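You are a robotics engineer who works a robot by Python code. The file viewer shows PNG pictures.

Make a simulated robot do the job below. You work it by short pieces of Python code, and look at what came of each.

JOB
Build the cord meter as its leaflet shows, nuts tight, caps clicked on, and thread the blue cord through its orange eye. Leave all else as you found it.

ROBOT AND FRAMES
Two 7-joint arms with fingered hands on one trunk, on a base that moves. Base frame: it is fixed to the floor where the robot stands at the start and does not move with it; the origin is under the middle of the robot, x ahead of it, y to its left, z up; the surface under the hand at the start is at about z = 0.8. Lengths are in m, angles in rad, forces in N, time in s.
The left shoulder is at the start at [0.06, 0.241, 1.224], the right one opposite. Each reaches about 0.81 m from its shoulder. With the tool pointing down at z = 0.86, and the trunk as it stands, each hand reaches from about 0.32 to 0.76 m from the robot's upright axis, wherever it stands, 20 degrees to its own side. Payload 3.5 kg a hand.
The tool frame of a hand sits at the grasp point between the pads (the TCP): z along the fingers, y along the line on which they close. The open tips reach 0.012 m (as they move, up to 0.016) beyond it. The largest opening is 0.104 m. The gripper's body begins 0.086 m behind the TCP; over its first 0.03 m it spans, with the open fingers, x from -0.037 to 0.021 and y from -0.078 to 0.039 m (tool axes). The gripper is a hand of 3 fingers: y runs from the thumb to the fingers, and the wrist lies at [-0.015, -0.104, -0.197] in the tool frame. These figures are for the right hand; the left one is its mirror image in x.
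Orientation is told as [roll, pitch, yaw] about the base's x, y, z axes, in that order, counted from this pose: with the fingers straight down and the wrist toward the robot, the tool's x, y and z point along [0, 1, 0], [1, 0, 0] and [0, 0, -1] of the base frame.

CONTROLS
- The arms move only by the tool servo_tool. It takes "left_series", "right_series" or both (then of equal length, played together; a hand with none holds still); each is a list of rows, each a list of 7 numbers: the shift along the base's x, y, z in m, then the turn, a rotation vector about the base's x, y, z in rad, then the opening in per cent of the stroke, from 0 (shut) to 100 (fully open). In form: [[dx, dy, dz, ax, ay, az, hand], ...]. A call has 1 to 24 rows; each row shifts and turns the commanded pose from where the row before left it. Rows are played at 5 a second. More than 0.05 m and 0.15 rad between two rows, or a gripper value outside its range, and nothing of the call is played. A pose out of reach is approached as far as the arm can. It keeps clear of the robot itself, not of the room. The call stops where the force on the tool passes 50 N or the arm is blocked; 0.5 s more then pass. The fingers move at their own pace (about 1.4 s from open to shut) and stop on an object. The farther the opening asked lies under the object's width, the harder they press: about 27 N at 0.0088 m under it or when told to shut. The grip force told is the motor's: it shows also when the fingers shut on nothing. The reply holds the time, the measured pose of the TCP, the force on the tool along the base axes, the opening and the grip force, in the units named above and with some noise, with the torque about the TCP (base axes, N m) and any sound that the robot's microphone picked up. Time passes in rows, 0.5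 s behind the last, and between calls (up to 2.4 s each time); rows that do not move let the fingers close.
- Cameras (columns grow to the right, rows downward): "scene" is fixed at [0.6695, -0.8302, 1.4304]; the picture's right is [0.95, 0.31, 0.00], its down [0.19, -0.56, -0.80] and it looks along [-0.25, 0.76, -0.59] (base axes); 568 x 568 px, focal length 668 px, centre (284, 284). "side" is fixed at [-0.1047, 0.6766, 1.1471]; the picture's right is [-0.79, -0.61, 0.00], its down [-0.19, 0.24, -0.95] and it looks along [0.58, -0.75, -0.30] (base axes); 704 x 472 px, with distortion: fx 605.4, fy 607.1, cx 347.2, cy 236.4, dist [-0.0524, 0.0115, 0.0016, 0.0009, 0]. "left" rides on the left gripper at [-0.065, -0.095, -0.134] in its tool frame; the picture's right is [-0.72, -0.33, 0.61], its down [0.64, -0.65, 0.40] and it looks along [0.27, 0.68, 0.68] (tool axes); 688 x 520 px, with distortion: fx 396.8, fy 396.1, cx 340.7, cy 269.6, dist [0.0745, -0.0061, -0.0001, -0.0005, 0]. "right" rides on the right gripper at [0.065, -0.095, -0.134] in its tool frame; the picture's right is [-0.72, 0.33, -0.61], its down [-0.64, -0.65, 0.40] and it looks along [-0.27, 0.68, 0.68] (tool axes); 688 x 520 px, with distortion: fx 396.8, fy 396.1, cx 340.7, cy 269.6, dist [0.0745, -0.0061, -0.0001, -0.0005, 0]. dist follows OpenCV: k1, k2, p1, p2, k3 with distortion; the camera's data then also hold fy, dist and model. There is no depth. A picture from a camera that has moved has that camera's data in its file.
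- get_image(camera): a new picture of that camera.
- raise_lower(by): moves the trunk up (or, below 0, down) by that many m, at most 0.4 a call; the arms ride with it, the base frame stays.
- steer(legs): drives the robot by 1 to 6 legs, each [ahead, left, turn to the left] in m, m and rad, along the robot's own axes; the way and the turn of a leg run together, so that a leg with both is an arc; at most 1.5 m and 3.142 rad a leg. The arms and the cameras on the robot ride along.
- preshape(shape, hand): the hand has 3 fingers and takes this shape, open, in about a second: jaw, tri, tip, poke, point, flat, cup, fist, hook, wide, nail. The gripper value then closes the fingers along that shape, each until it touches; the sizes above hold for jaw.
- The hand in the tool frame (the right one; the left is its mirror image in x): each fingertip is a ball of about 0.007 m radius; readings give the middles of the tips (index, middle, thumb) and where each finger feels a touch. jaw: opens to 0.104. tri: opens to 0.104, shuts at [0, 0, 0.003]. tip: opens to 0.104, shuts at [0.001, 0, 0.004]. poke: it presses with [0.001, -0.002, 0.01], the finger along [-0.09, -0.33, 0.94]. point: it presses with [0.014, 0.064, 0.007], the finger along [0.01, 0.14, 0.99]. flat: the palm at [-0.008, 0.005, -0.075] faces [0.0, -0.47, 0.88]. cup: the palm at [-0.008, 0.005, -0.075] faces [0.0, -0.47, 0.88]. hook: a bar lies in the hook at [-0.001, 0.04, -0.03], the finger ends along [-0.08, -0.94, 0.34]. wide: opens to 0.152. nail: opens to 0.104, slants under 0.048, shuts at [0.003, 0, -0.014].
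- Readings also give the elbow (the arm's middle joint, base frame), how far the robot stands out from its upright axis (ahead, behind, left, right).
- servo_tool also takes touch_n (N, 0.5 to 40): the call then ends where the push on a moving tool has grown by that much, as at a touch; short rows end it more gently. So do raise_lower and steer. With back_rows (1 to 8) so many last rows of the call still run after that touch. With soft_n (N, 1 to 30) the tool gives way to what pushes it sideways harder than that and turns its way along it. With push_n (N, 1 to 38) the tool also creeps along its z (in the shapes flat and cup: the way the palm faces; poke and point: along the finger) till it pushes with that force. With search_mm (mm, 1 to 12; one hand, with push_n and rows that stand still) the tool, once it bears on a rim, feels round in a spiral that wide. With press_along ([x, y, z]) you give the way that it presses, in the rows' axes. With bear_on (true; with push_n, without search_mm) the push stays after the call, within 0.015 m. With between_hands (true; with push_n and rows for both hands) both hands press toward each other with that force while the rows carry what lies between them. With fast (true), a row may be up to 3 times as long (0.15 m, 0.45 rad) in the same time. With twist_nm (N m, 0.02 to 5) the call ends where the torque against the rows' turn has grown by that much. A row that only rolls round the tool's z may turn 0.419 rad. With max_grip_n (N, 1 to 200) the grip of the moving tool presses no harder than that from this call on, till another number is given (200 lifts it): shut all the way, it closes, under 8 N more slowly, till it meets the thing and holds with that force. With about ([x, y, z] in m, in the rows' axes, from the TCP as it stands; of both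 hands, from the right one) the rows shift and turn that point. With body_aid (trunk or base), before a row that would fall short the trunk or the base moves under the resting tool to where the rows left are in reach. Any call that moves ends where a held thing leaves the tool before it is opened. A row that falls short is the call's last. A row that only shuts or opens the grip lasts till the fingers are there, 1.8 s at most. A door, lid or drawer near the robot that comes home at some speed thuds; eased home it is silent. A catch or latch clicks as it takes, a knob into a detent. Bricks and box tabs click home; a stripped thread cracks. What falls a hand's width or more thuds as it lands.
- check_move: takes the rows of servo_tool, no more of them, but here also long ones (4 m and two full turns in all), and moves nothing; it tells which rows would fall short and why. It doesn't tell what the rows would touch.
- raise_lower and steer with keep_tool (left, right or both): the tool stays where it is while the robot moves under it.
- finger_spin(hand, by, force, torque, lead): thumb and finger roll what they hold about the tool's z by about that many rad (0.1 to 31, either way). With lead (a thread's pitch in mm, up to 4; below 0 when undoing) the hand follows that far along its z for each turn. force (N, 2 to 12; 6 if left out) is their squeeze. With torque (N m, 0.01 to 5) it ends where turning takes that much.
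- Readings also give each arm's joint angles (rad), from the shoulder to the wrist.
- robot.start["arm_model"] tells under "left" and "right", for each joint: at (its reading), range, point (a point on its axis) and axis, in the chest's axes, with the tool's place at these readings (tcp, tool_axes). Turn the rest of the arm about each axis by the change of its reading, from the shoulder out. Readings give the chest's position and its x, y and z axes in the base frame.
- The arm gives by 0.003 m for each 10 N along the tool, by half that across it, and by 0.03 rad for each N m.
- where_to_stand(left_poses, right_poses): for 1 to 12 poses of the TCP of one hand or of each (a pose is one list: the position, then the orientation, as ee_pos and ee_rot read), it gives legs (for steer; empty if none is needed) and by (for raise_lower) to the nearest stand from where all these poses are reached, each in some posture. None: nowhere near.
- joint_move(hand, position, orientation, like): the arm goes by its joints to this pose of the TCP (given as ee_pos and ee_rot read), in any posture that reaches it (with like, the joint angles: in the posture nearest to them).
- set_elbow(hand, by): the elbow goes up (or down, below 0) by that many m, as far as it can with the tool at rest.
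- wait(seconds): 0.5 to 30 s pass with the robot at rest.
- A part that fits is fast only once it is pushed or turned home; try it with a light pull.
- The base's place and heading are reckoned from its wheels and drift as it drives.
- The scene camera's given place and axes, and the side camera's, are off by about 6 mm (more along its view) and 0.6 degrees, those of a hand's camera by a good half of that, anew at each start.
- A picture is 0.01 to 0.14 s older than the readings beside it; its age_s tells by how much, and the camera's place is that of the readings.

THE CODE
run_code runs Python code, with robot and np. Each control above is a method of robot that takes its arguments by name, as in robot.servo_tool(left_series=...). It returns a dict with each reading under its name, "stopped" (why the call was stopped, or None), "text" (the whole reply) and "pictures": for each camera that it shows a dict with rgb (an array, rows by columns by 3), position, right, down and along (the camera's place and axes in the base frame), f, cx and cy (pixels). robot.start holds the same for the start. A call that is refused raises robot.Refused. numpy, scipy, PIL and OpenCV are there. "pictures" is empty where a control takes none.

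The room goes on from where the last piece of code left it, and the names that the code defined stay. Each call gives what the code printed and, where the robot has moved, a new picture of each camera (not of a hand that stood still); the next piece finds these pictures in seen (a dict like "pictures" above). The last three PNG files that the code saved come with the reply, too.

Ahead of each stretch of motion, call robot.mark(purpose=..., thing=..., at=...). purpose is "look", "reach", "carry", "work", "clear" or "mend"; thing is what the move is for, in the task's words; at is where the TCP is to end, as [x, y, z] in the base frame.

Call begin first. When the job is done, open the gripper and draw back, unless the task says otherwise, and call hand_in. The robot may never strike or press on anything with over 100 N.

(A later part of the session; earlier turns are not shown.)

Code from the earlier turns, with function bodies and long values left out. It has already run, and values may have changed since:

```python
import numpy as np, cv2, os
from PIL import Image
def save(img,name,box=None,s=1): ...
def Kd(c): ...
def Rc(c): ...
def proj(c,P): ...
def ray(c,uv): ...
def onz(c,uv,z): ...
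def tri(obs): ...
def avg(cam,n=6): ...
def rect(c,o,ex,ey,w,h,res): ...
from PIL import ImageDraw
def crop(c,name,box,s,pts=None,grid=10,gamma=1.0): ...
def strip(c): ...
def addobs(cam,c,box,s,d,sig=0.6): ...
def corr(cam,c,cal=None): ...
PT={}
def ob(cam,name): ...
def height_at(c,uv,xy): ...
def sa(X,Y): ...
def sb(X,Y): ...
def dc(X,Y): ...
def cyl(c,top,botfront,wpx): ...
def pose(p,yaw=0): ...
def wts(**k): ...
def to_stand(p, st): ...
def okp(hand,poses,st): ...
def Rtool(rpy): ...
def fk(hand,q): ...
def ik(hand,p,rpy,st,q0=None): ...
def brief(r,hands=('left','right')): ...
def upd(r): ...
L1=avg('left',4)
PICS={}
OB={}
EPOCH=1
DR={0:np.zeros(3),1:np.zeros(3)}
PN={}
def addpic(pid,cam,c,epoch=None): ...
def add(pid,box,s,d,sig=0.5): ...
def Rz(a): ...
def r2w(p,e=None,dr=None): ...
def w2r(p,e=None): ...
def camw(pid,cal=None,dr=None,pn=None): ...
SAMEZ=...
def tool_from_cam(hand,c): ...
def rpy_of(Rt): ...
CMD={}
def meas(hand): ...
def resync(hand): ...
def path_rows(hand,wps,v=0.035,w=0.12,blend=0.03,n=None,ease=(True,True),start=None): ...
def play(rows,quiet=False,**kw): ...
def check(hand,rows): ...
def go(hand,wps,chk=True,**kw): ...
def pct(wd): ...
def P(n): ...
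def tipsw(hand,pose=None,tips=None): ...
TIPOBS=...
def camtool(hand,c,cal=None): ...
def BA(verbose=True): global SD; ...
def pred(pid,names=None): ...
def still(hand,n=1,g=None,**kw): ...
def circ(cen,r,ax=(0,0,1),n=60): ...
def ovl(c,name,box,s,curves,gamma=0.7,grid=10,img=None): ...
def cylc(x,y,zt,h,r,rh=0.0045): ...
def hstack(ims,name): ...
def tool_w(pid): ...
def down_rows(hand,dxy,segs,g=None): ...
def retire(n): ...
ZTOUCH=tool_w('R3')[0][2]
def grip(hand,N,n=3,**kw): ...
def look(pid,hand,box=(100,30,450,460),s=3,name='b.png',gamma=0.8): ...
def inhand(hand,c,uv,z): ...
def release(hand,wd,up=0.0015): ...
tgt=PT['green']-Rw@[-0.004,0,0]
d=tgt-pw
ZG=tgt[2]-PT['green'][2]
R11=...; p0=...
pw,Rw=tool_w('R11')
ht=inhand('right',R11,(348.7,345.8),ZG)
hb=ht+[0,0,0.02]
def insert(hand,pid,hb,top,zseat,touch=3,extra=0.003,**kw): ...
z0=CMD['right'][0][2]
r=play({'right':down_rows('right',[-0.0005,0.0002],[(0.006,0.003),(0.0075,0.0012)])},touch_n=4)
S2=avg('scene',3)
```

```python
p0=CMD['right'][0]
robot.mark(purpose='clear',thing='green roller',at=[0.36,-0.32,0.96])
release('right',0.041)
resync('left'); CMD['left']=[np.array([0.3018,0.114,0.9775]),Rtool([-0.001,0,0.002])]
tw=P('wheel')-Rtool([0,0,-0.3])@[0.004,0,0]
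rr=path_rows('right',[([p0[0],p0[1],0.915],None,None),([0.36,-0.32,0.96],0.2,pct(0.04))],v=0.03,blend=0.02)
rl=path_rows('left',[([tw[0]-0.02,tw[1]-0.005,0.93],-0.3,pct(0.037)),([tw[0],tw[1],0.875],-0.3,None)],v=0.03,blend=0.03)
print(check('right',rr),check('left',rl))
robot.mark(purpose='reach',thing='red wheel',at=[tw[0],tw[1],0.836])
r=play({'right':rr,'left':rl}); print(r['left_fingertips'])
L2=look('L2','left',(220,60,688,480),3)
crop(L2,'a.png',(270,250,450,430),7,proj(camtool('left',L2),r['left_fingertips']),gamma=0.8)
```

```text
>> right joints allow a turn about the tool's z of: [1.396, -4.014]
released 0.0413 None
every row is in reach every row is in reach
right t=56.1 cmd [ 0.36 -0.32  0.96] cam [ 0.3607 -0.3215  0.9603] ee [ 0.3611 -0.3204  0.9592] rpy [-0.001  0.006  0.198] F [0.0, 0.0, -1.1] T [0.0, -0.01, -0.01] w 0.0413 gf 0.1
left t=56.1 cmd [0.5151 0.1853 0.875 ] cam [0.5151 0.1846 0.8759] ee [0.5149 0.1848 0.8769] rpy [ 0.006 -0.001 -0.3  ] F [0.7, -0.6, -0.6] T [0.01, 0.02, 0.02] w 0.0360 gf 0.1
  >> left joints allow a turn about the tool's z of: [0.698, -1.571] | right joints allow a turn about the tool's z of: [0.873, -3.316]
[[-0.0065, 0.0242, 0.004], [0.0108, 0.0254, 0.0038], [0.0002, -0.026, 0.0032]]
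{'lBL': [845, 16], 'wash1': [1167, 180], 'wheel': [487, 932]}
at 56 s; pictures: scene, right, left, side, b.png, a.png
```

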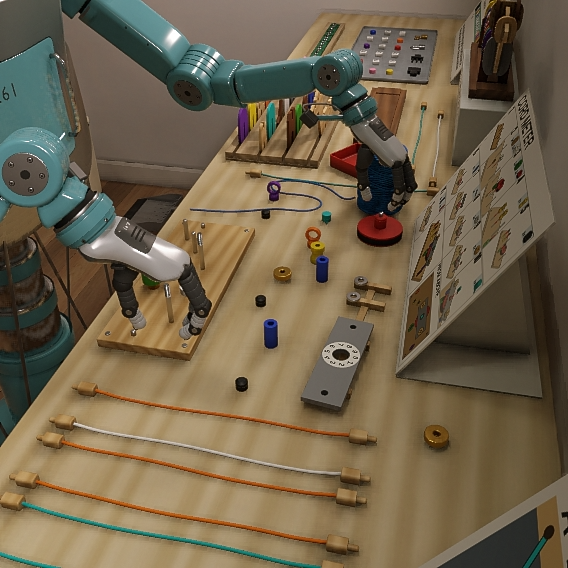

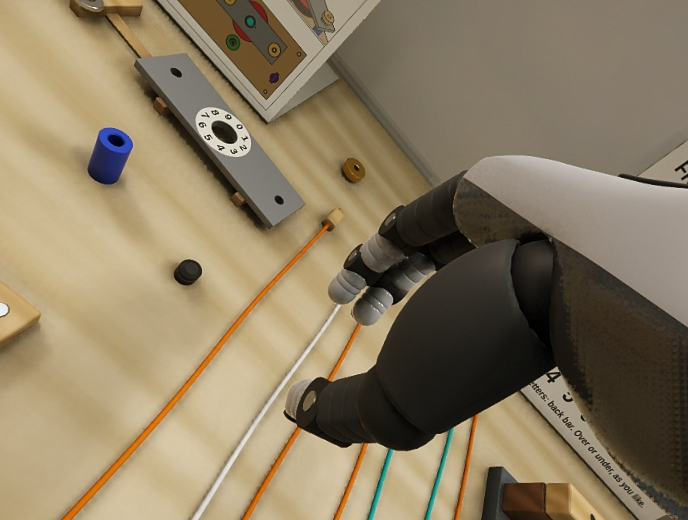

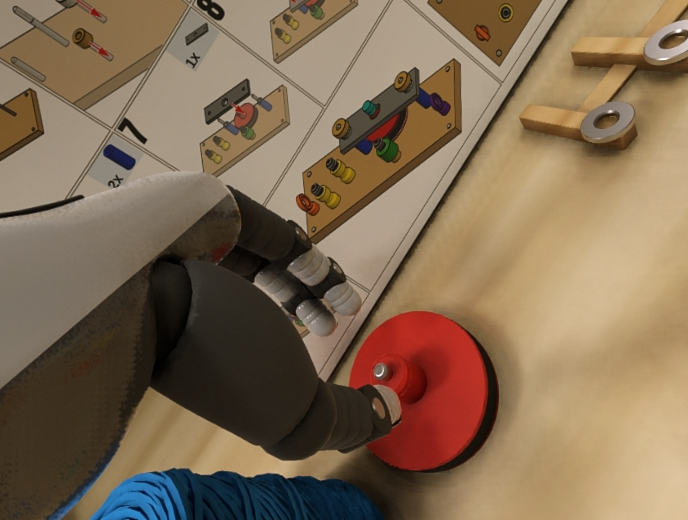

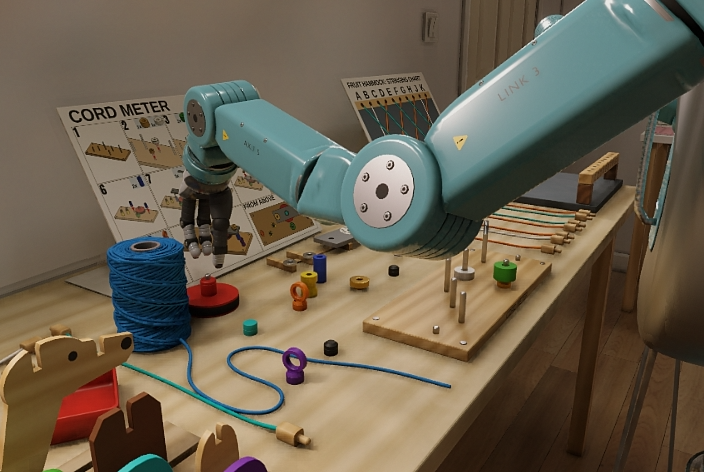

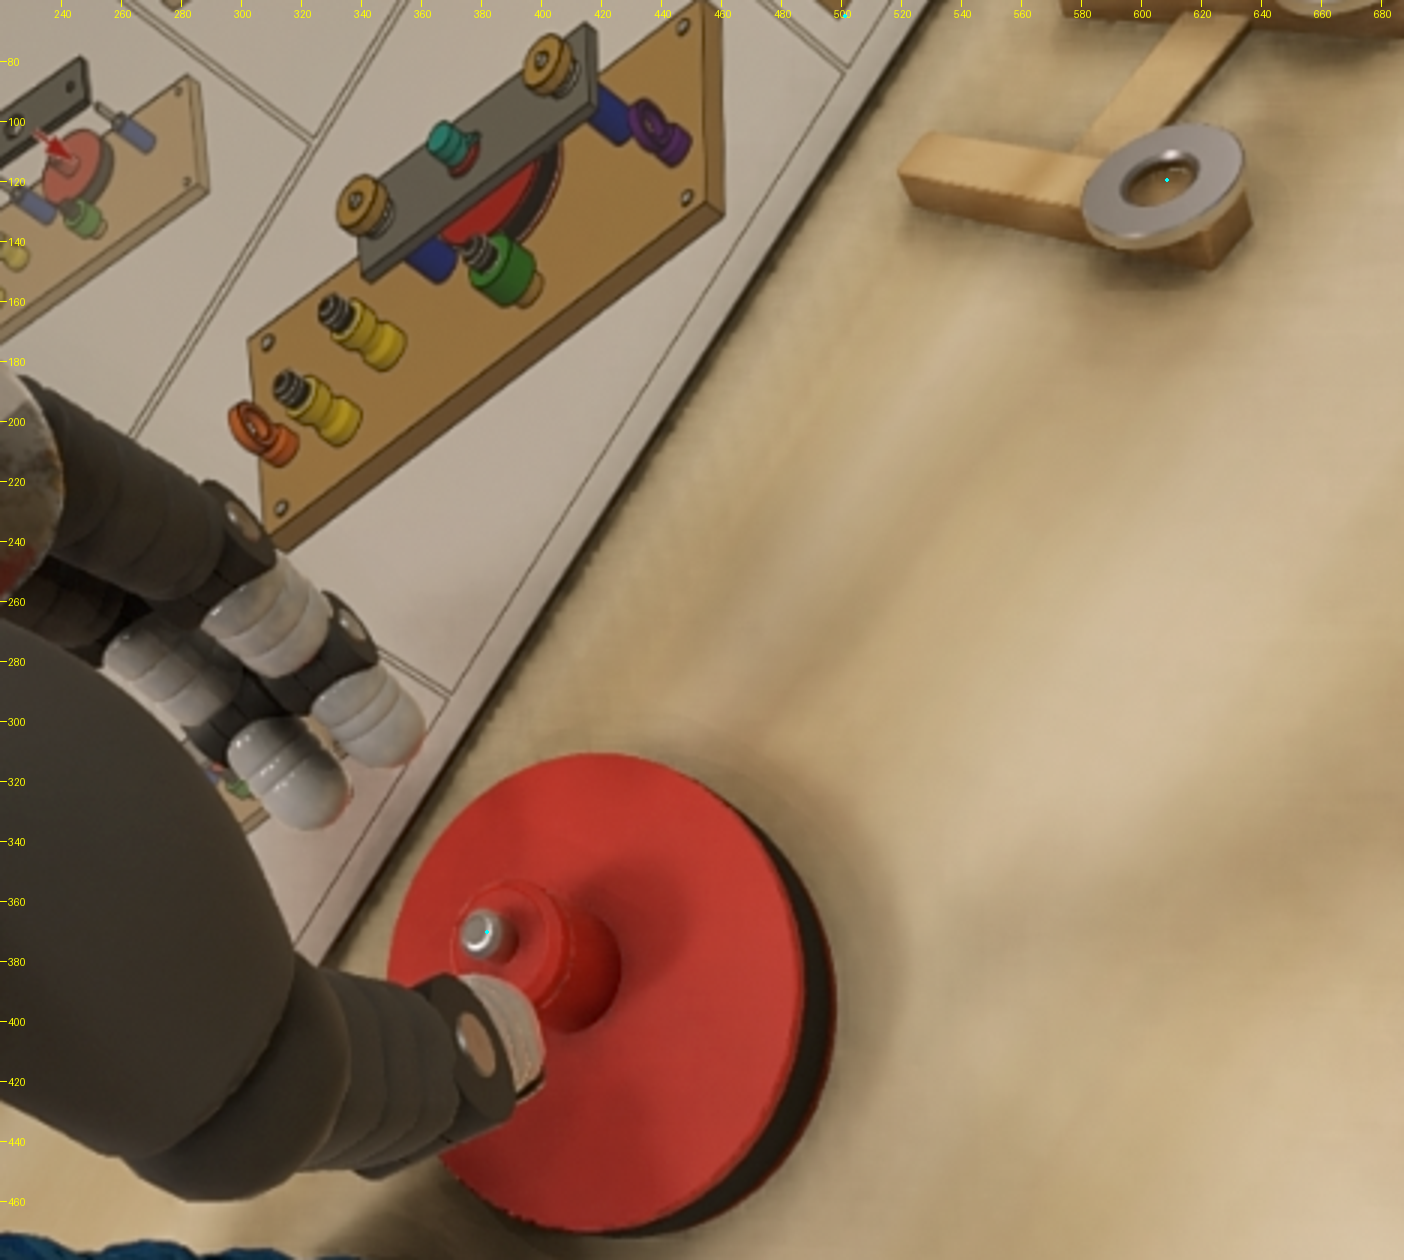

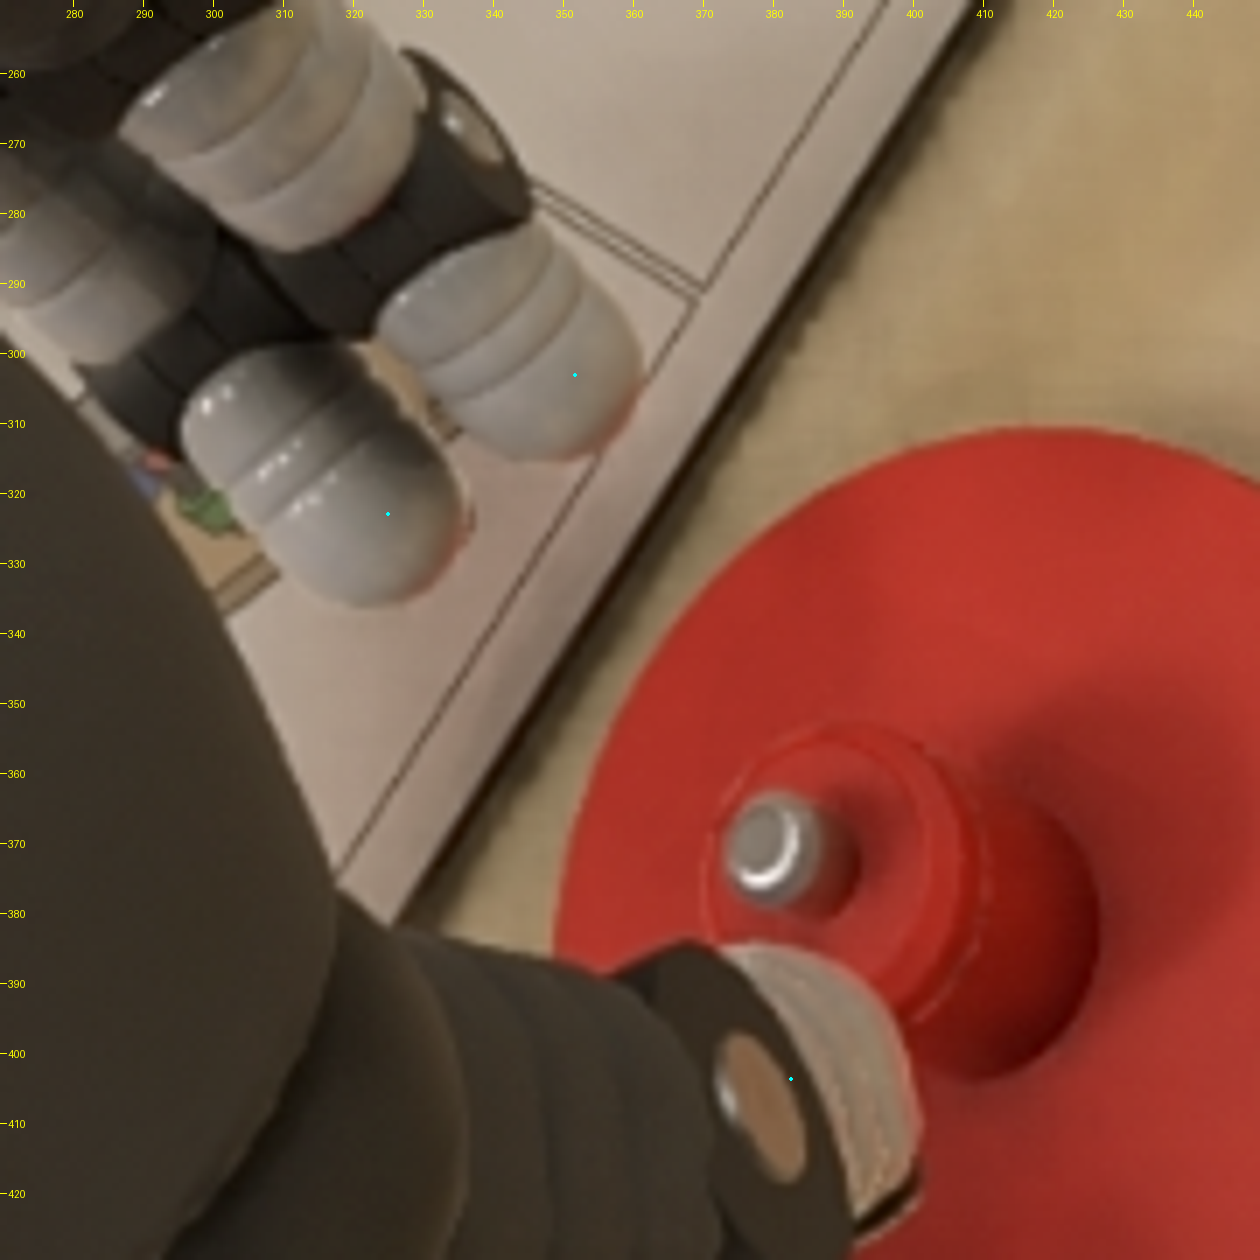

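```python
TIPOBS+=[('left',np.array([-0.0065,0.0242,0.004]),np.array([347.4,301.6])),('left',np.array([0.0108,0.0254,0.0038]),np.array([322.4,322.1])),
 ('left',np.array([-0.0058,0.0577,0.003]),np.array([326.4,257.3])),('left',np.array([0.0111,0.0594,0.004]),np.array([303.9,277.3]))]
add('L2',(270,250),7,dict(wheel=(758,846))); add('L2',(220,60),3,dict(wash1=(1160,178),lBL=(838,14)))
BA(); pw,Rw=tool_w('L2'); print(PN['L2'],pw,PT['wheel'],rpy_of(Rw))
x,y,z=PT['wheel']
cur=[circ([x,y,0.818],0.039),circ([x,y,0.818],0.0105),circ([x,y,0.802],0.039),circ([x,y,0.84],0.0105)]
hstack([ovl(camw('L2'),None,(340,300,510,480),4,cur),ovl(camw('R11'),None,(380,75,470,165),8,cur)],'a.png')
```

```text
left [-0.0006 -0.      0.0008  0.0001 -0.0022 -0.0003] +- [0.0006 0.0006 0.0012 0.0023 0.0025 0.0018]
right [-0.0027  0.0033  0.0046  0.0033  0.0007  0.0036] +- [0.0005 0.0005 0.001  0.0015 0.0015 0.0013]
drift [-0.0008 -0.0011 -0.0012] +- [0.0009 0.0011 0.0012] rms 0.54 [(('D', 'bFL'), array([ 0.3, -1.5]))]
[-0.     -0.0006 -0.0007 -0.0001  0.0001  0.0001] [0.5145 0.1821 0.8751] [0.5155 0.1873 0.8481] [ 0.0057 -0.0008 -0.301 ]
at 56 s; pictures: a.png
```

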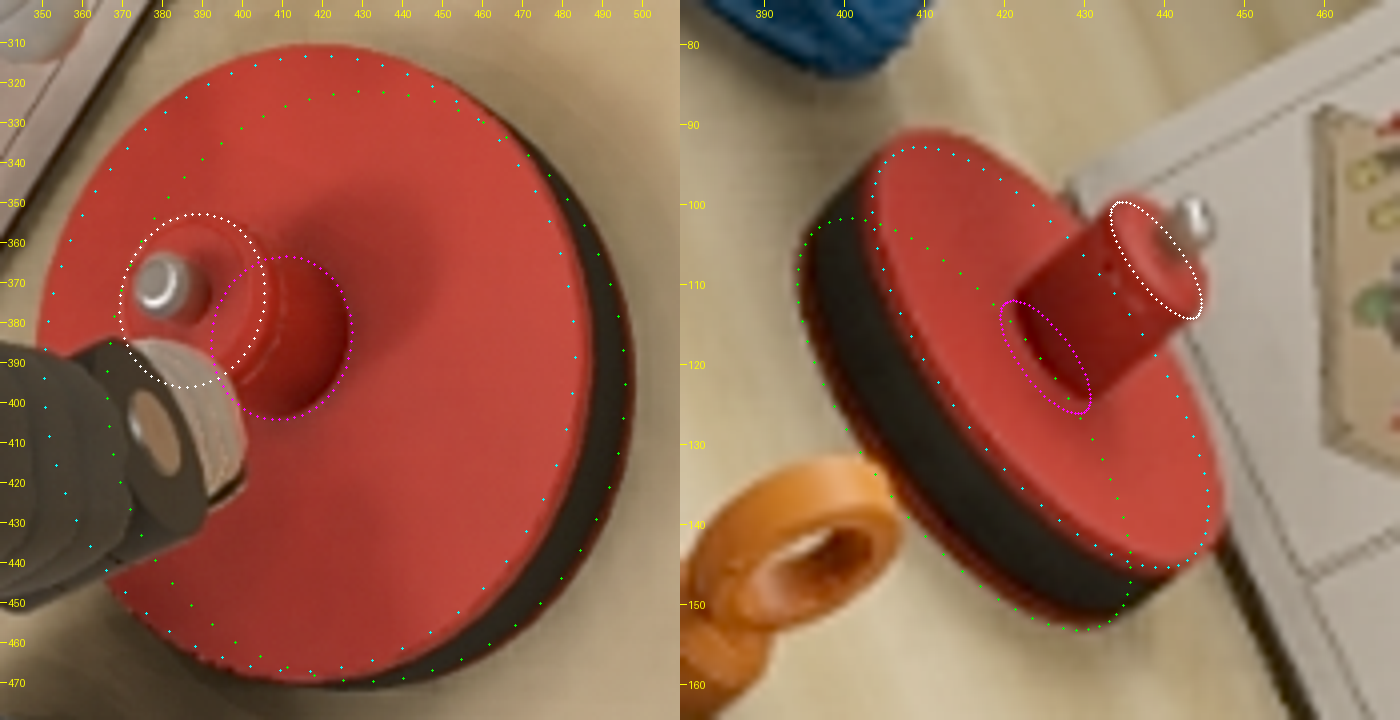

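```python
tgt=PT['wheel']-Rw@[0.004,0,0]; tgt[2]=0.8345; d=tgt-pw; print(d); ZW=tgt[2]-PT['wheel'][2]
p0=CMD['left'][0]
r=go('left',[(p0+[d[0],d[1],-0.012],[-0.004,0,-0.3],None),(p0+d,None,None)],v=0.01,blend=0.004)
r=grip('left',12,5)
L3=avg('left',2); addpic('L3','left',L3); crop(L3,'a.png',(270,250,470,450),6,gamma=0.8)
```

```text
[-0.0002  0.0014 -0.0406]
left t=57.8 cmd [0.5148 0.1866 0.8344] cam [0.5128 0.1862 0.8355] ee [0.5143 0.1866 0.8353] rpy [-0.004  0.002 -0.3  ] F [0.1, 0.0, -0.5] T [0.02, -0.02, 0.02] w 0.0360 gf 0.0
  >> left joints allow a turn about the tool's z of: [0.524, -1.396]
left t=59.9 cmd [0.5148 0.1866 0.8344] cam [0.5128 0.1862 0.8353] ee [0.5142 0.1865 0.835 ] rpy [-0.004  0.002 -0.3  ] F [0.0, 0.7, 0.1] T [-0.01, -0.02, 0.01] w 0.0116 gf 8.1
  >> left joints allow a turn about the tool's z of: [0.524, -1.396]
[[-0.0052, 0.0085, 0.0041], [0.011, 0.0141, 0.0045], [-0.0002, -0.016, 0.004]] [[-0.0032, 0.0049, 0.004], [0.01, 0.0091, 0.0043], [0.0013, -0.0115, 0.0039]]
at 60 s; pictures: scene, left, side, a.png
```

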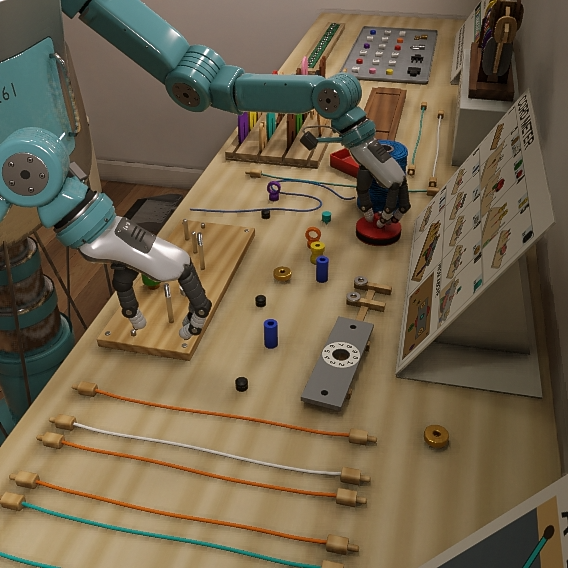

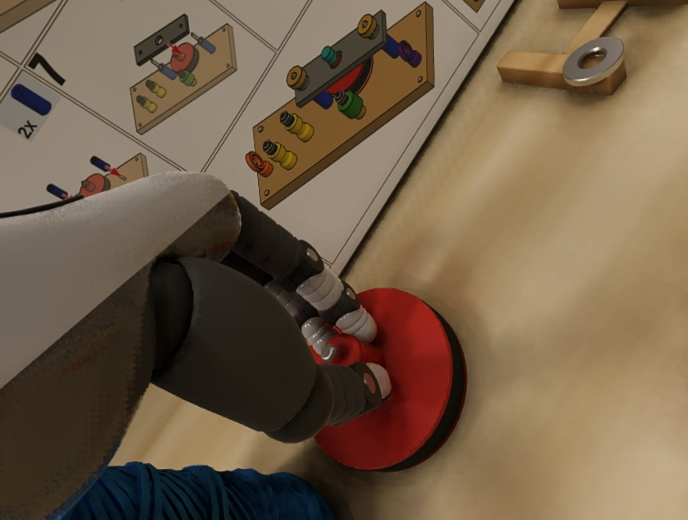

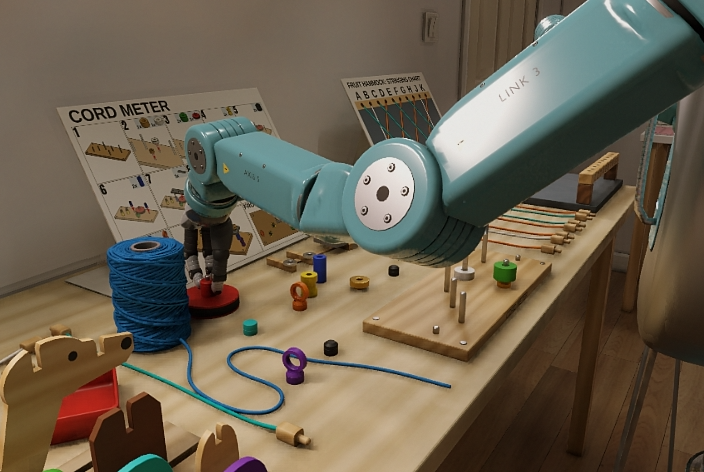

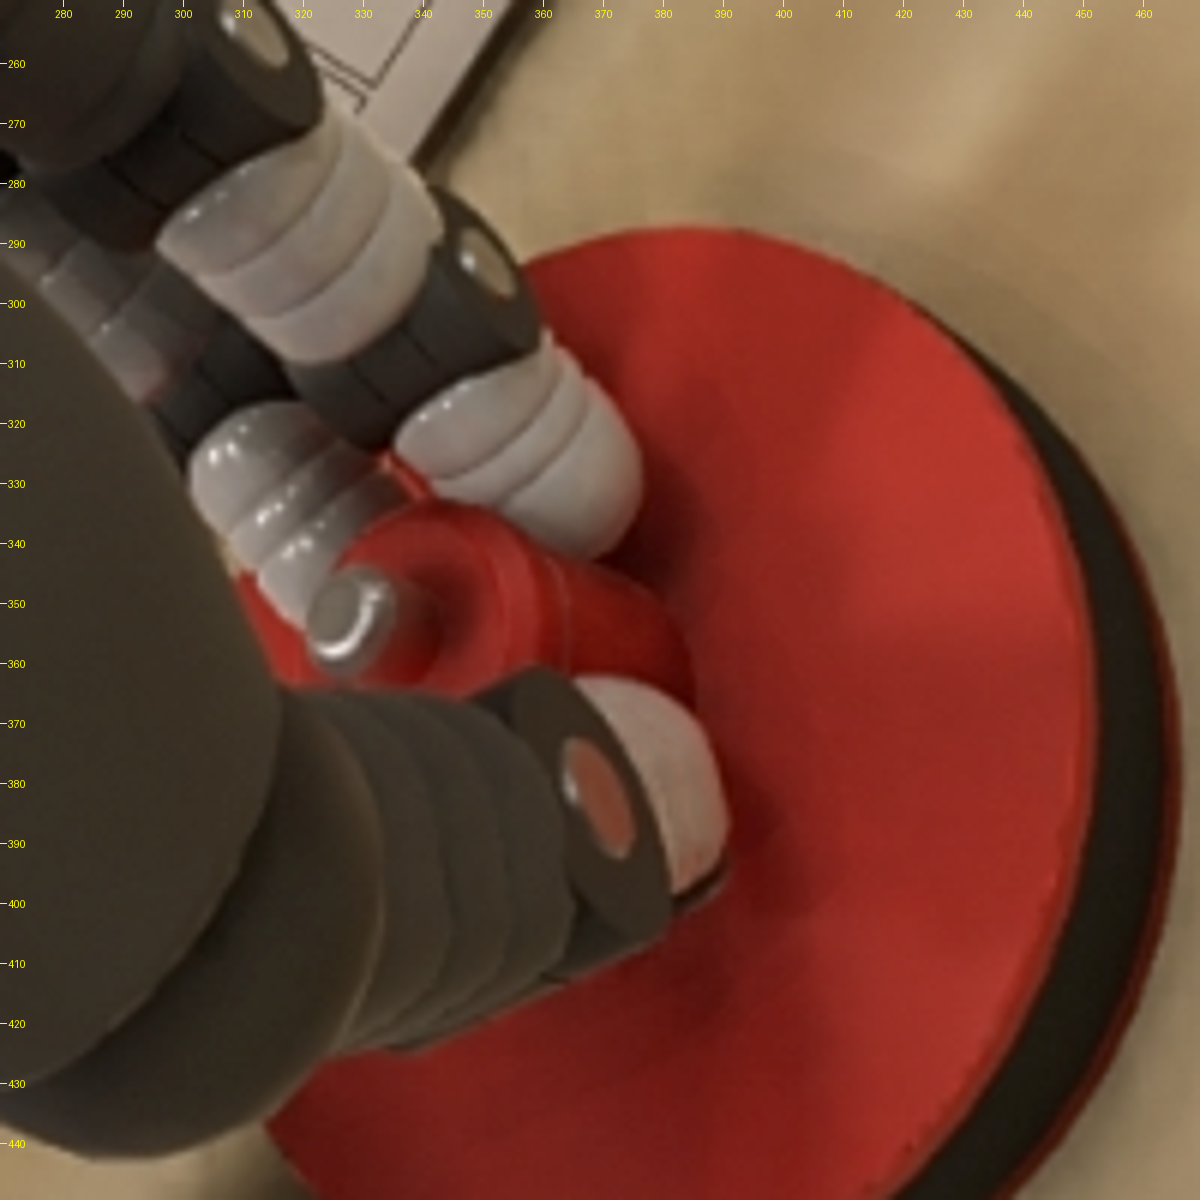

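```python
retire('wheel')
p0=CMD['left'][0]; tg=P('Wt')-Rtool([0,0,-0.7])@[0.0055,-0.001,0]
robot.mark(purpose='carry',thing='red wheel to the middle pin',at=[tg[0],tg[1],0.863])
r=go('left',[([p0[0],p0[1],0.875],None,None),([0.45,0.10,0.93],-0.45,None),([0.33,-0.07,0.938],-0.7,None),([tg[0],tg[1],0.932],-0.7,None),([tg[0],tg[1],0.908],-0.7,None)],v=0.028,blend=0.02)
print(r['left_fingertips'],r.get('left_touch'),r['left_elbow'])
L4=look('L4','left',(220,0,688,520),2)
crop(L4,'a.png',(270,250,470,450),6,gamma=0.8)
```

```text
left t=64.0 cmd [ 0.2683 -0.0919  0.908 ] cam [ 0.2669 -0.0931  0.9064] ee [ 0.2674 -0.0931  0.9089] rpy [-0.001 -0.    -0.697] F [0.2, -0.4, 0.0] T [0.01, 0.0, 0.0] w 0.0115 gf 11.9
  >> left joints allow a turn about the tool's z of: [2.793, -0.873]
[[-0.0057, 0.0074, 0.004], [0.011, 0.0141, 0.0045], [-0.0002, -0.016, 0.004]] [[-0.0034, 0.0051, 0.004], [0.0112, 0.0084, 0.0039], [0.0031, -0.0111, 0.0027]] [0.1108, 0.2203, 0.9807]
{'blueR': [124, 527], 'capR': [248, 369], 'pFR': [80, 360], 'pNR': [135, 357], 'phC': [37, 506], 'phR': [94, 384], 'Gb': [659, 861], 'Gt': [606, 833], 'PLb': [377, 1041], 'PRb': [477, 554], 'PRt': [370, 453], 'SPb': [640, 436], 'SPt': [633, 424], 'Wb': [427, 796], 'Wt': [348, 763], 'bFR': [390, 410], 'capM': [160, 763], 'nutL': [65, 962], 'scFR': [406, 437]}
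at 64 s; pictures: scene, left, side, b.png, a.png
```

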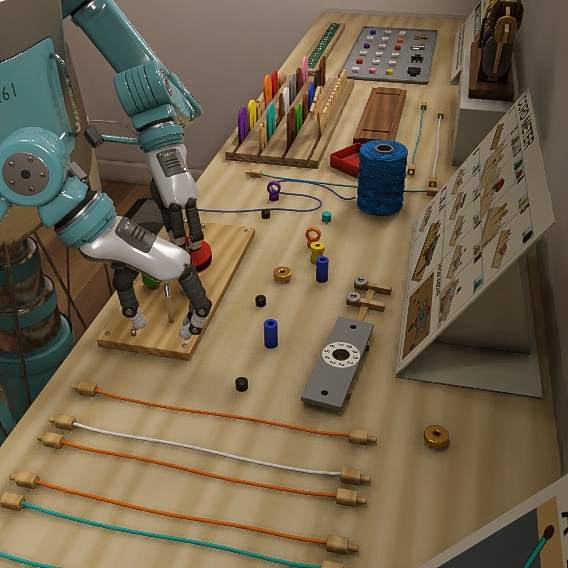

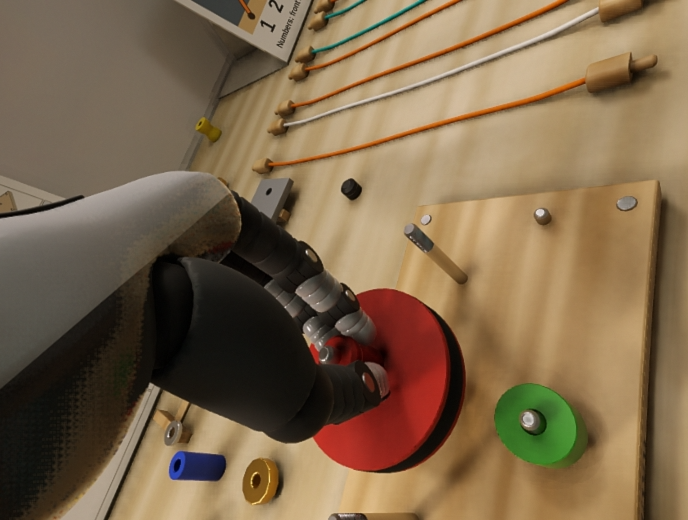

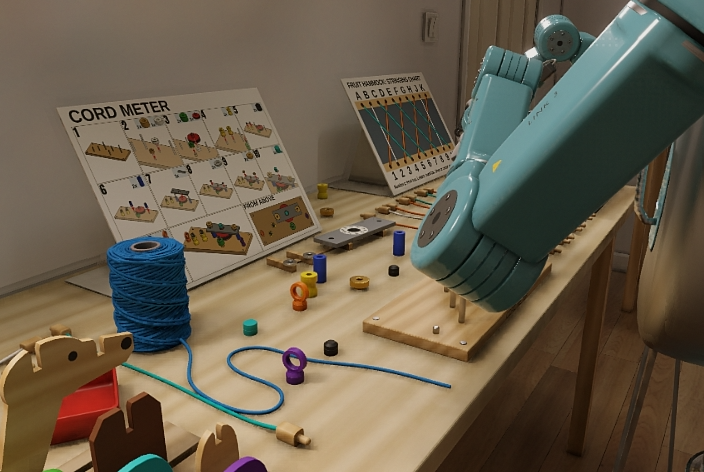

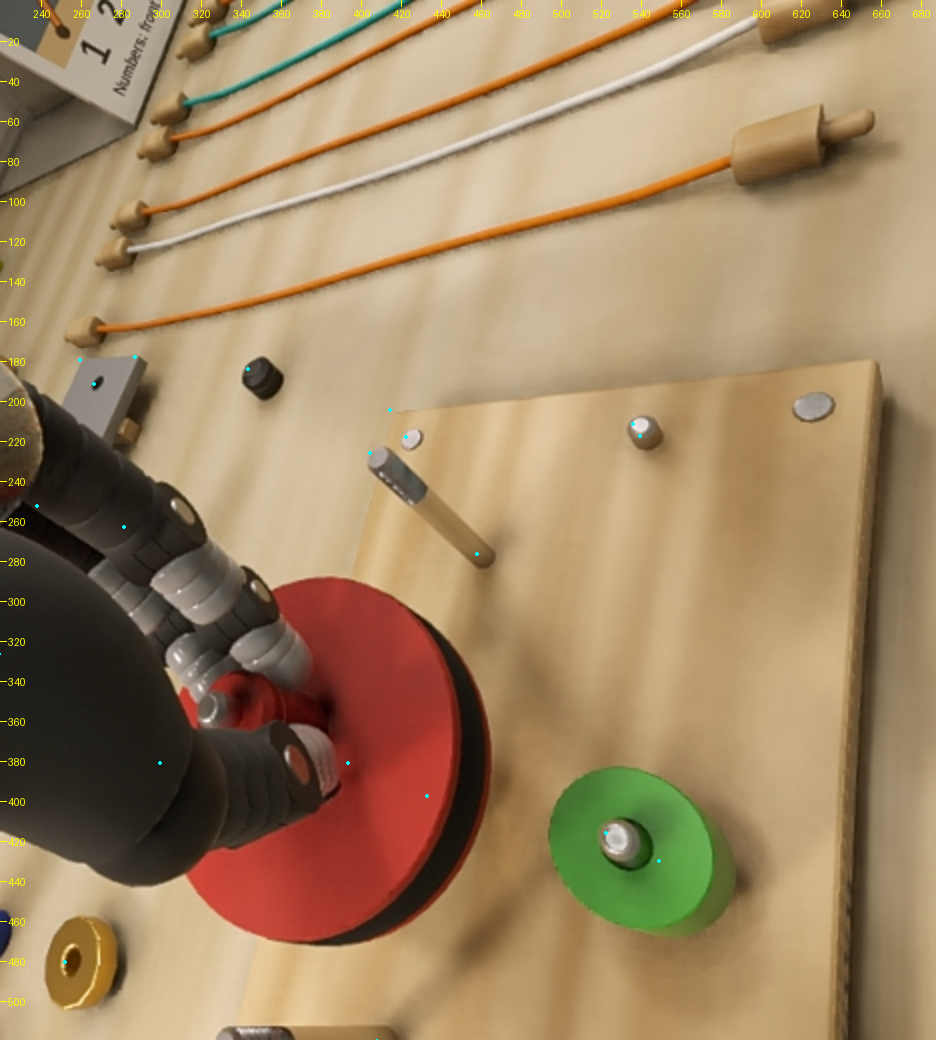

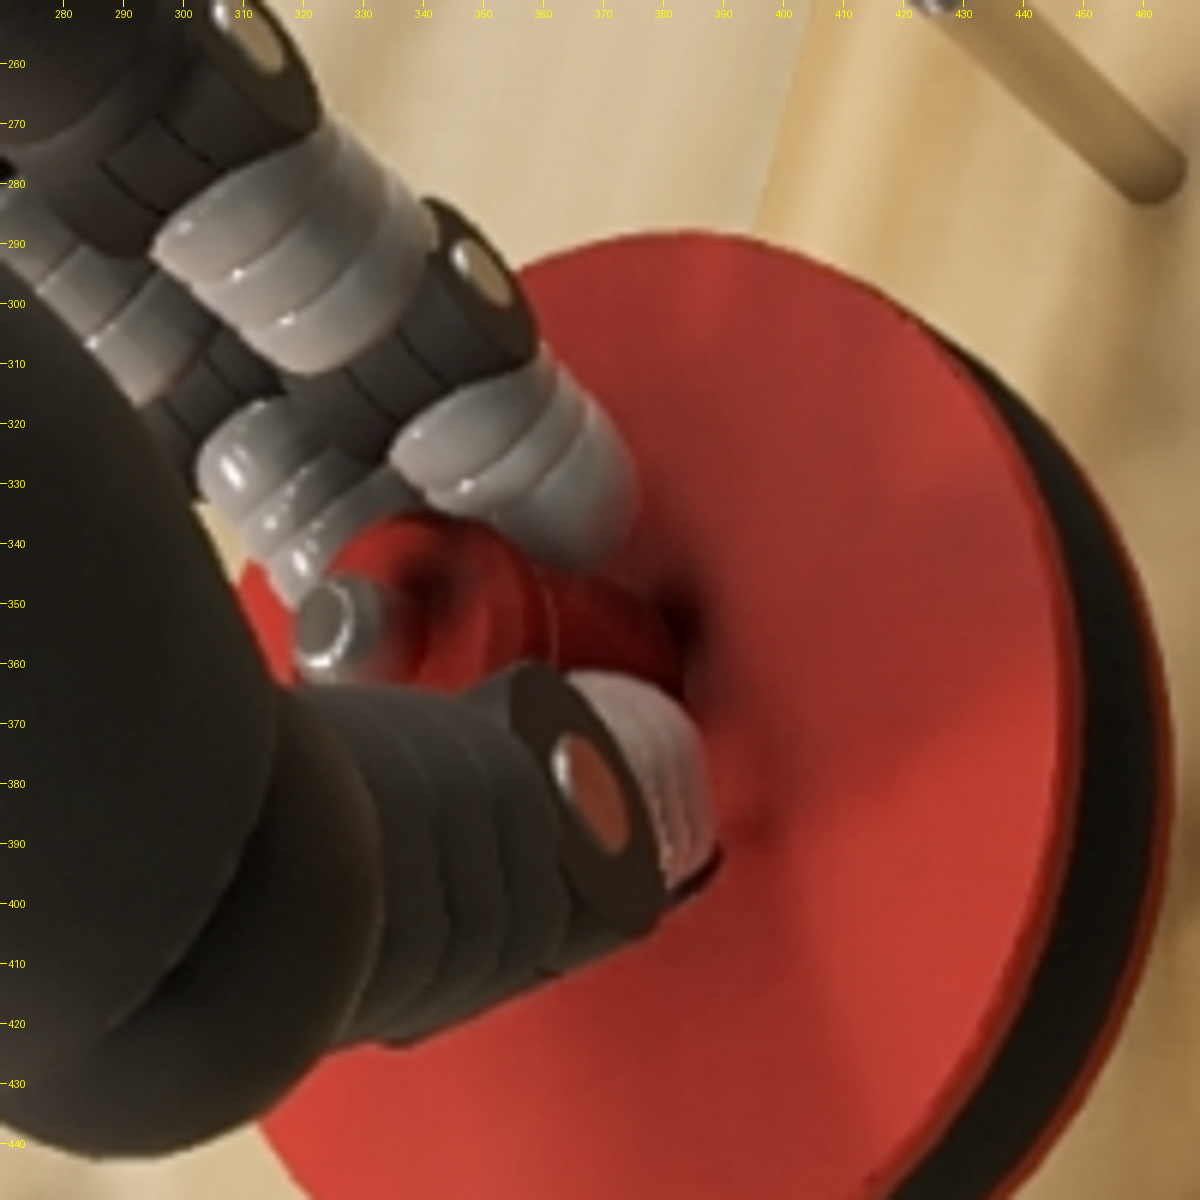

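```python
TILES={}
def montage(pid,names,name='b.png',hw=20,s=6,cols=5,gamma=0.8):
    c=PICS[pid]['c']; pr=pred(pid,names); names=[n for n in names if n in pr]; T_=2*hw*s
    im=Image.new('RGB',(T_*min(cols,len(names)),T_*((len(names)+cols-1)//cols))); TILES[pid]={}
    for i,n in enumerate(names):
        x0,y0=int(round(pr[n][0]))-hw,int(round(pr[n][1]))-hw
        t=crop(c,None,(x0,y0,x0+2*hw,y0+2*hw),s,[pr[n]],grid=0,gamma=gamma); d=ImageDraw.Draw(t); d.text((3,3),n,fill=(255,255,0)); d.rectangle([0,0,T_-1,T_-1],outline=(0,0,0))
        ox,oy=(i%cols)*T_,(i//cols)*T_; im.paste(t,(ox,oy)); TILES[pid][n]=(x0,y0,ox,oy,s)
    im.save(name)
def addm(pid,d,sig=0.5):
    for n,(X,Y) in d.items():
        x0,y0,ox,oy,s=TILES[pid][n]; OB[(pid,n)]=(np.array([(X-ox)/s-.5+x0,(Y-oy)/s-.5+y0]),sig)
PT['scNR']=onz(camw('S'),OB[('S','scNR')][0],0.819); PT['bNR']=onz(camw('S'),OB[('S','bNR')][0],0.818)
montage('L4',['Gt','PRt','PRb','SPt','scFR','scNR','bNR','capR','nutL','blueL','phR','yel2','wash1'])
```

```text
at 64 s; pictures: b.png
```

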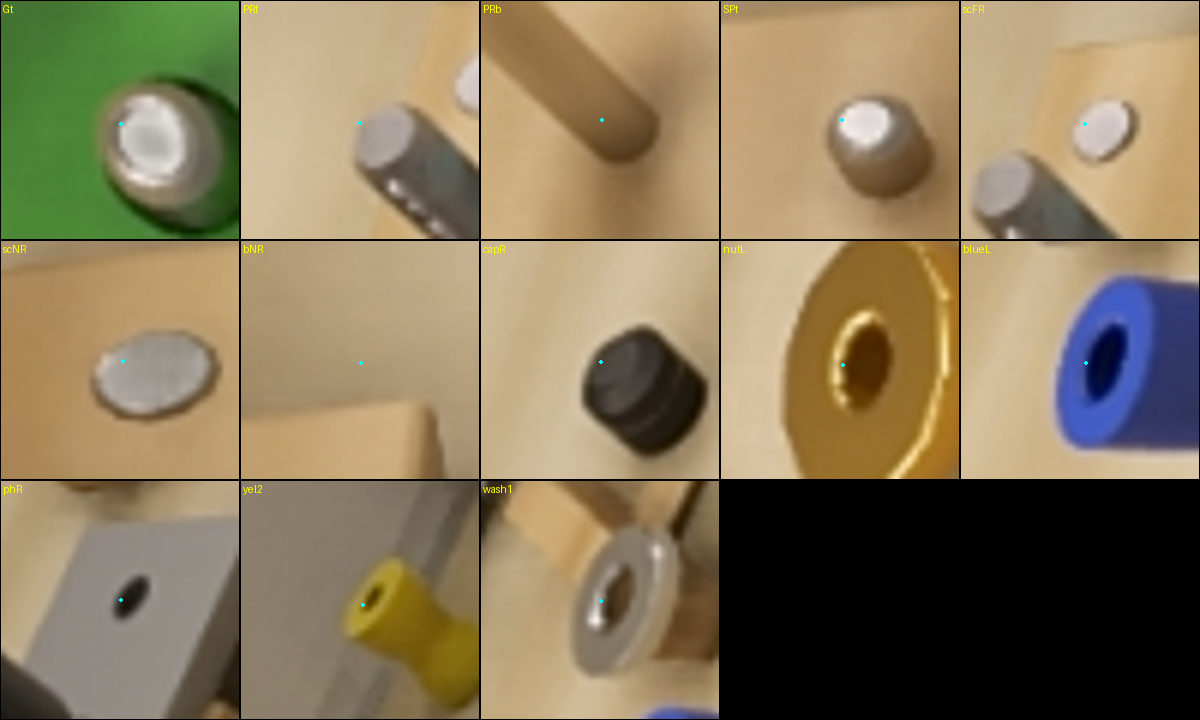

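```python
addm('L4',dict(Gt=(150,138),PRt=(387,138),PRb=(622,127),SPt=(864,124),scFR=(1103,130),scNR=(153,373),capR=(617,368),nutL=(861,360),blueL=(1105,362),phR=(131,597),yel2=(374,598),wash1=(611,599)))
SAMEZ[1]+=['scNR','scNL']
BA(); pw,Rw=tool_w('L4'); print(PN['L4'],pw,rpy_of(Rw))
ht=inhand('left',L4,(323/6+269.5,622/6+249.5),ZW); print(ht,ZW)
ct=camtool('left',L4); x,y,z=ht
cur=[circ([x,y,z+0.029],0.040),circ([x,y,z+0.029],0.0105),circ([x,y,z+0.0455],0.040),circ([x,y,z+0.0065],0.0095)]
ovl(ct,'a.png',(290,270,480,480),6,cur)
```

```text
left [-0.001  -0.0005  0.0005  0.0021 -0.003   0.0002] +- [0.0005 0.0005 0.0011 0.0017 0.0018 0.0015]
right [-0.0031  0.0034  0.0045  0.0034 -0.0006  0.0033] +- [0.0004 0.0004 0.001  0.0014 0.0014 0.0013]
drift [-0.0007 -0.0013 -0.0007] +- [0.0009 0.001  0.0012] rms 0.54 []
[ 0.0011 -0.      0.0015 -0.      0.0001  0.0008] [ 0.2673 -0.0947  0.9079] [-0.0012 -0.0002 -0.6972]
[ 0.0064 -0.0025 -0.0136] -0.013566706328901446
at 64 s; pictures: a.png
```

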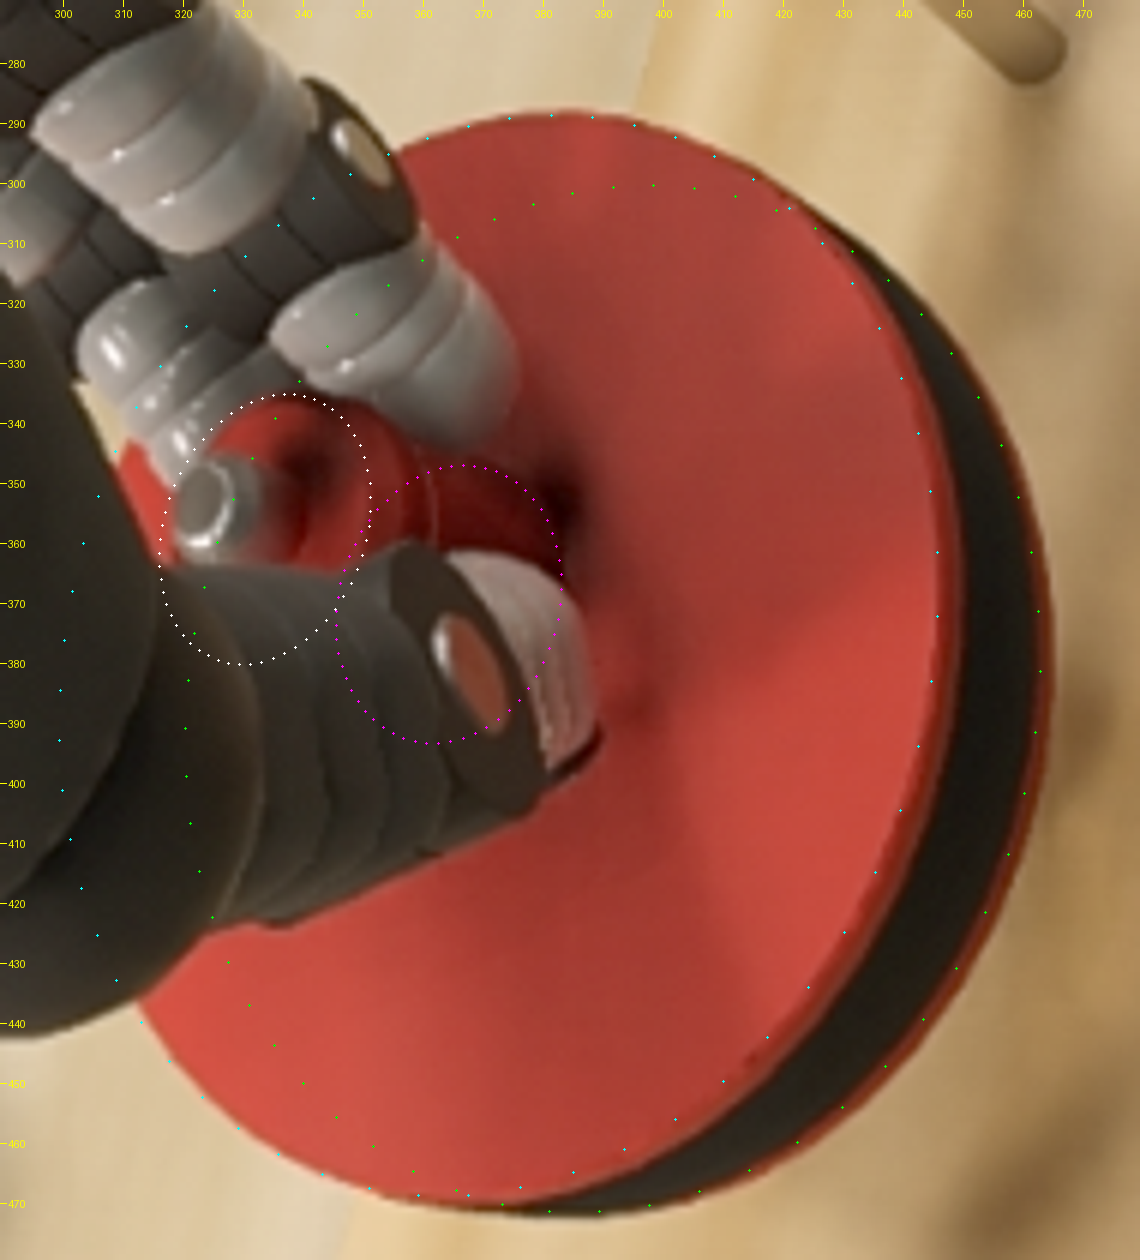

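```python
hb=np.array([0.0061,-0.0024,ZW+0.0455])
r=insert('left','L4',hb,PT['Wt'],PT['Wb'][2]+0.012,touch=4)
S2=avg('scene',3);D2=avg('side',3); hstack([crop(S2,None,(140,220,240,320),7,gamma=0.8),crop(D2,None,(410,210,530,310),6,gamma=0.8)],'a.png')
```

```text
shift [ 0.0007 -0.0002 -0.0141] seat 0.04601880875021547
18
left t=68.5 cmd [ 0.2691 -0.0922  0.859 ] cam [ 0.2676 -0.0936  0.8601] ee [ 0.269  -0.0944  0.8618] rpy [-0.001 -0.003 -0.698] F [-1.4, 0.6, 1.1] T [-0.05, 0.01, 0.01] w 0.0106 gf 12.6
STOPPED: stopped in row 18 (left hand): the force on the tool changed by as much as was asked; the commanded pose now lies on the row's line, as far along as the tool got
  >> left joints allow a turn about the tool's z of: [2.443, -0.873] | stopped in row 18 (left hand): the force on the tool changed by as much as was asked; the commanded pose now lies on the row's line, as far along as the tool got
went down 0.047948429601813114 of 0.04601880875021547 [[-0.0064, 0.0067, 0.0038], [0.0114, 0.013, 0.0032], [-0.002, -0.0136, 0.0025]] [[-0.003, 0.0034, 0.0037], [0.0114, 0.0091, 0.0029], [0.0013, -0.0101, 0.0019]]
at 68 s; pictures: scene, left, side, a.png
```

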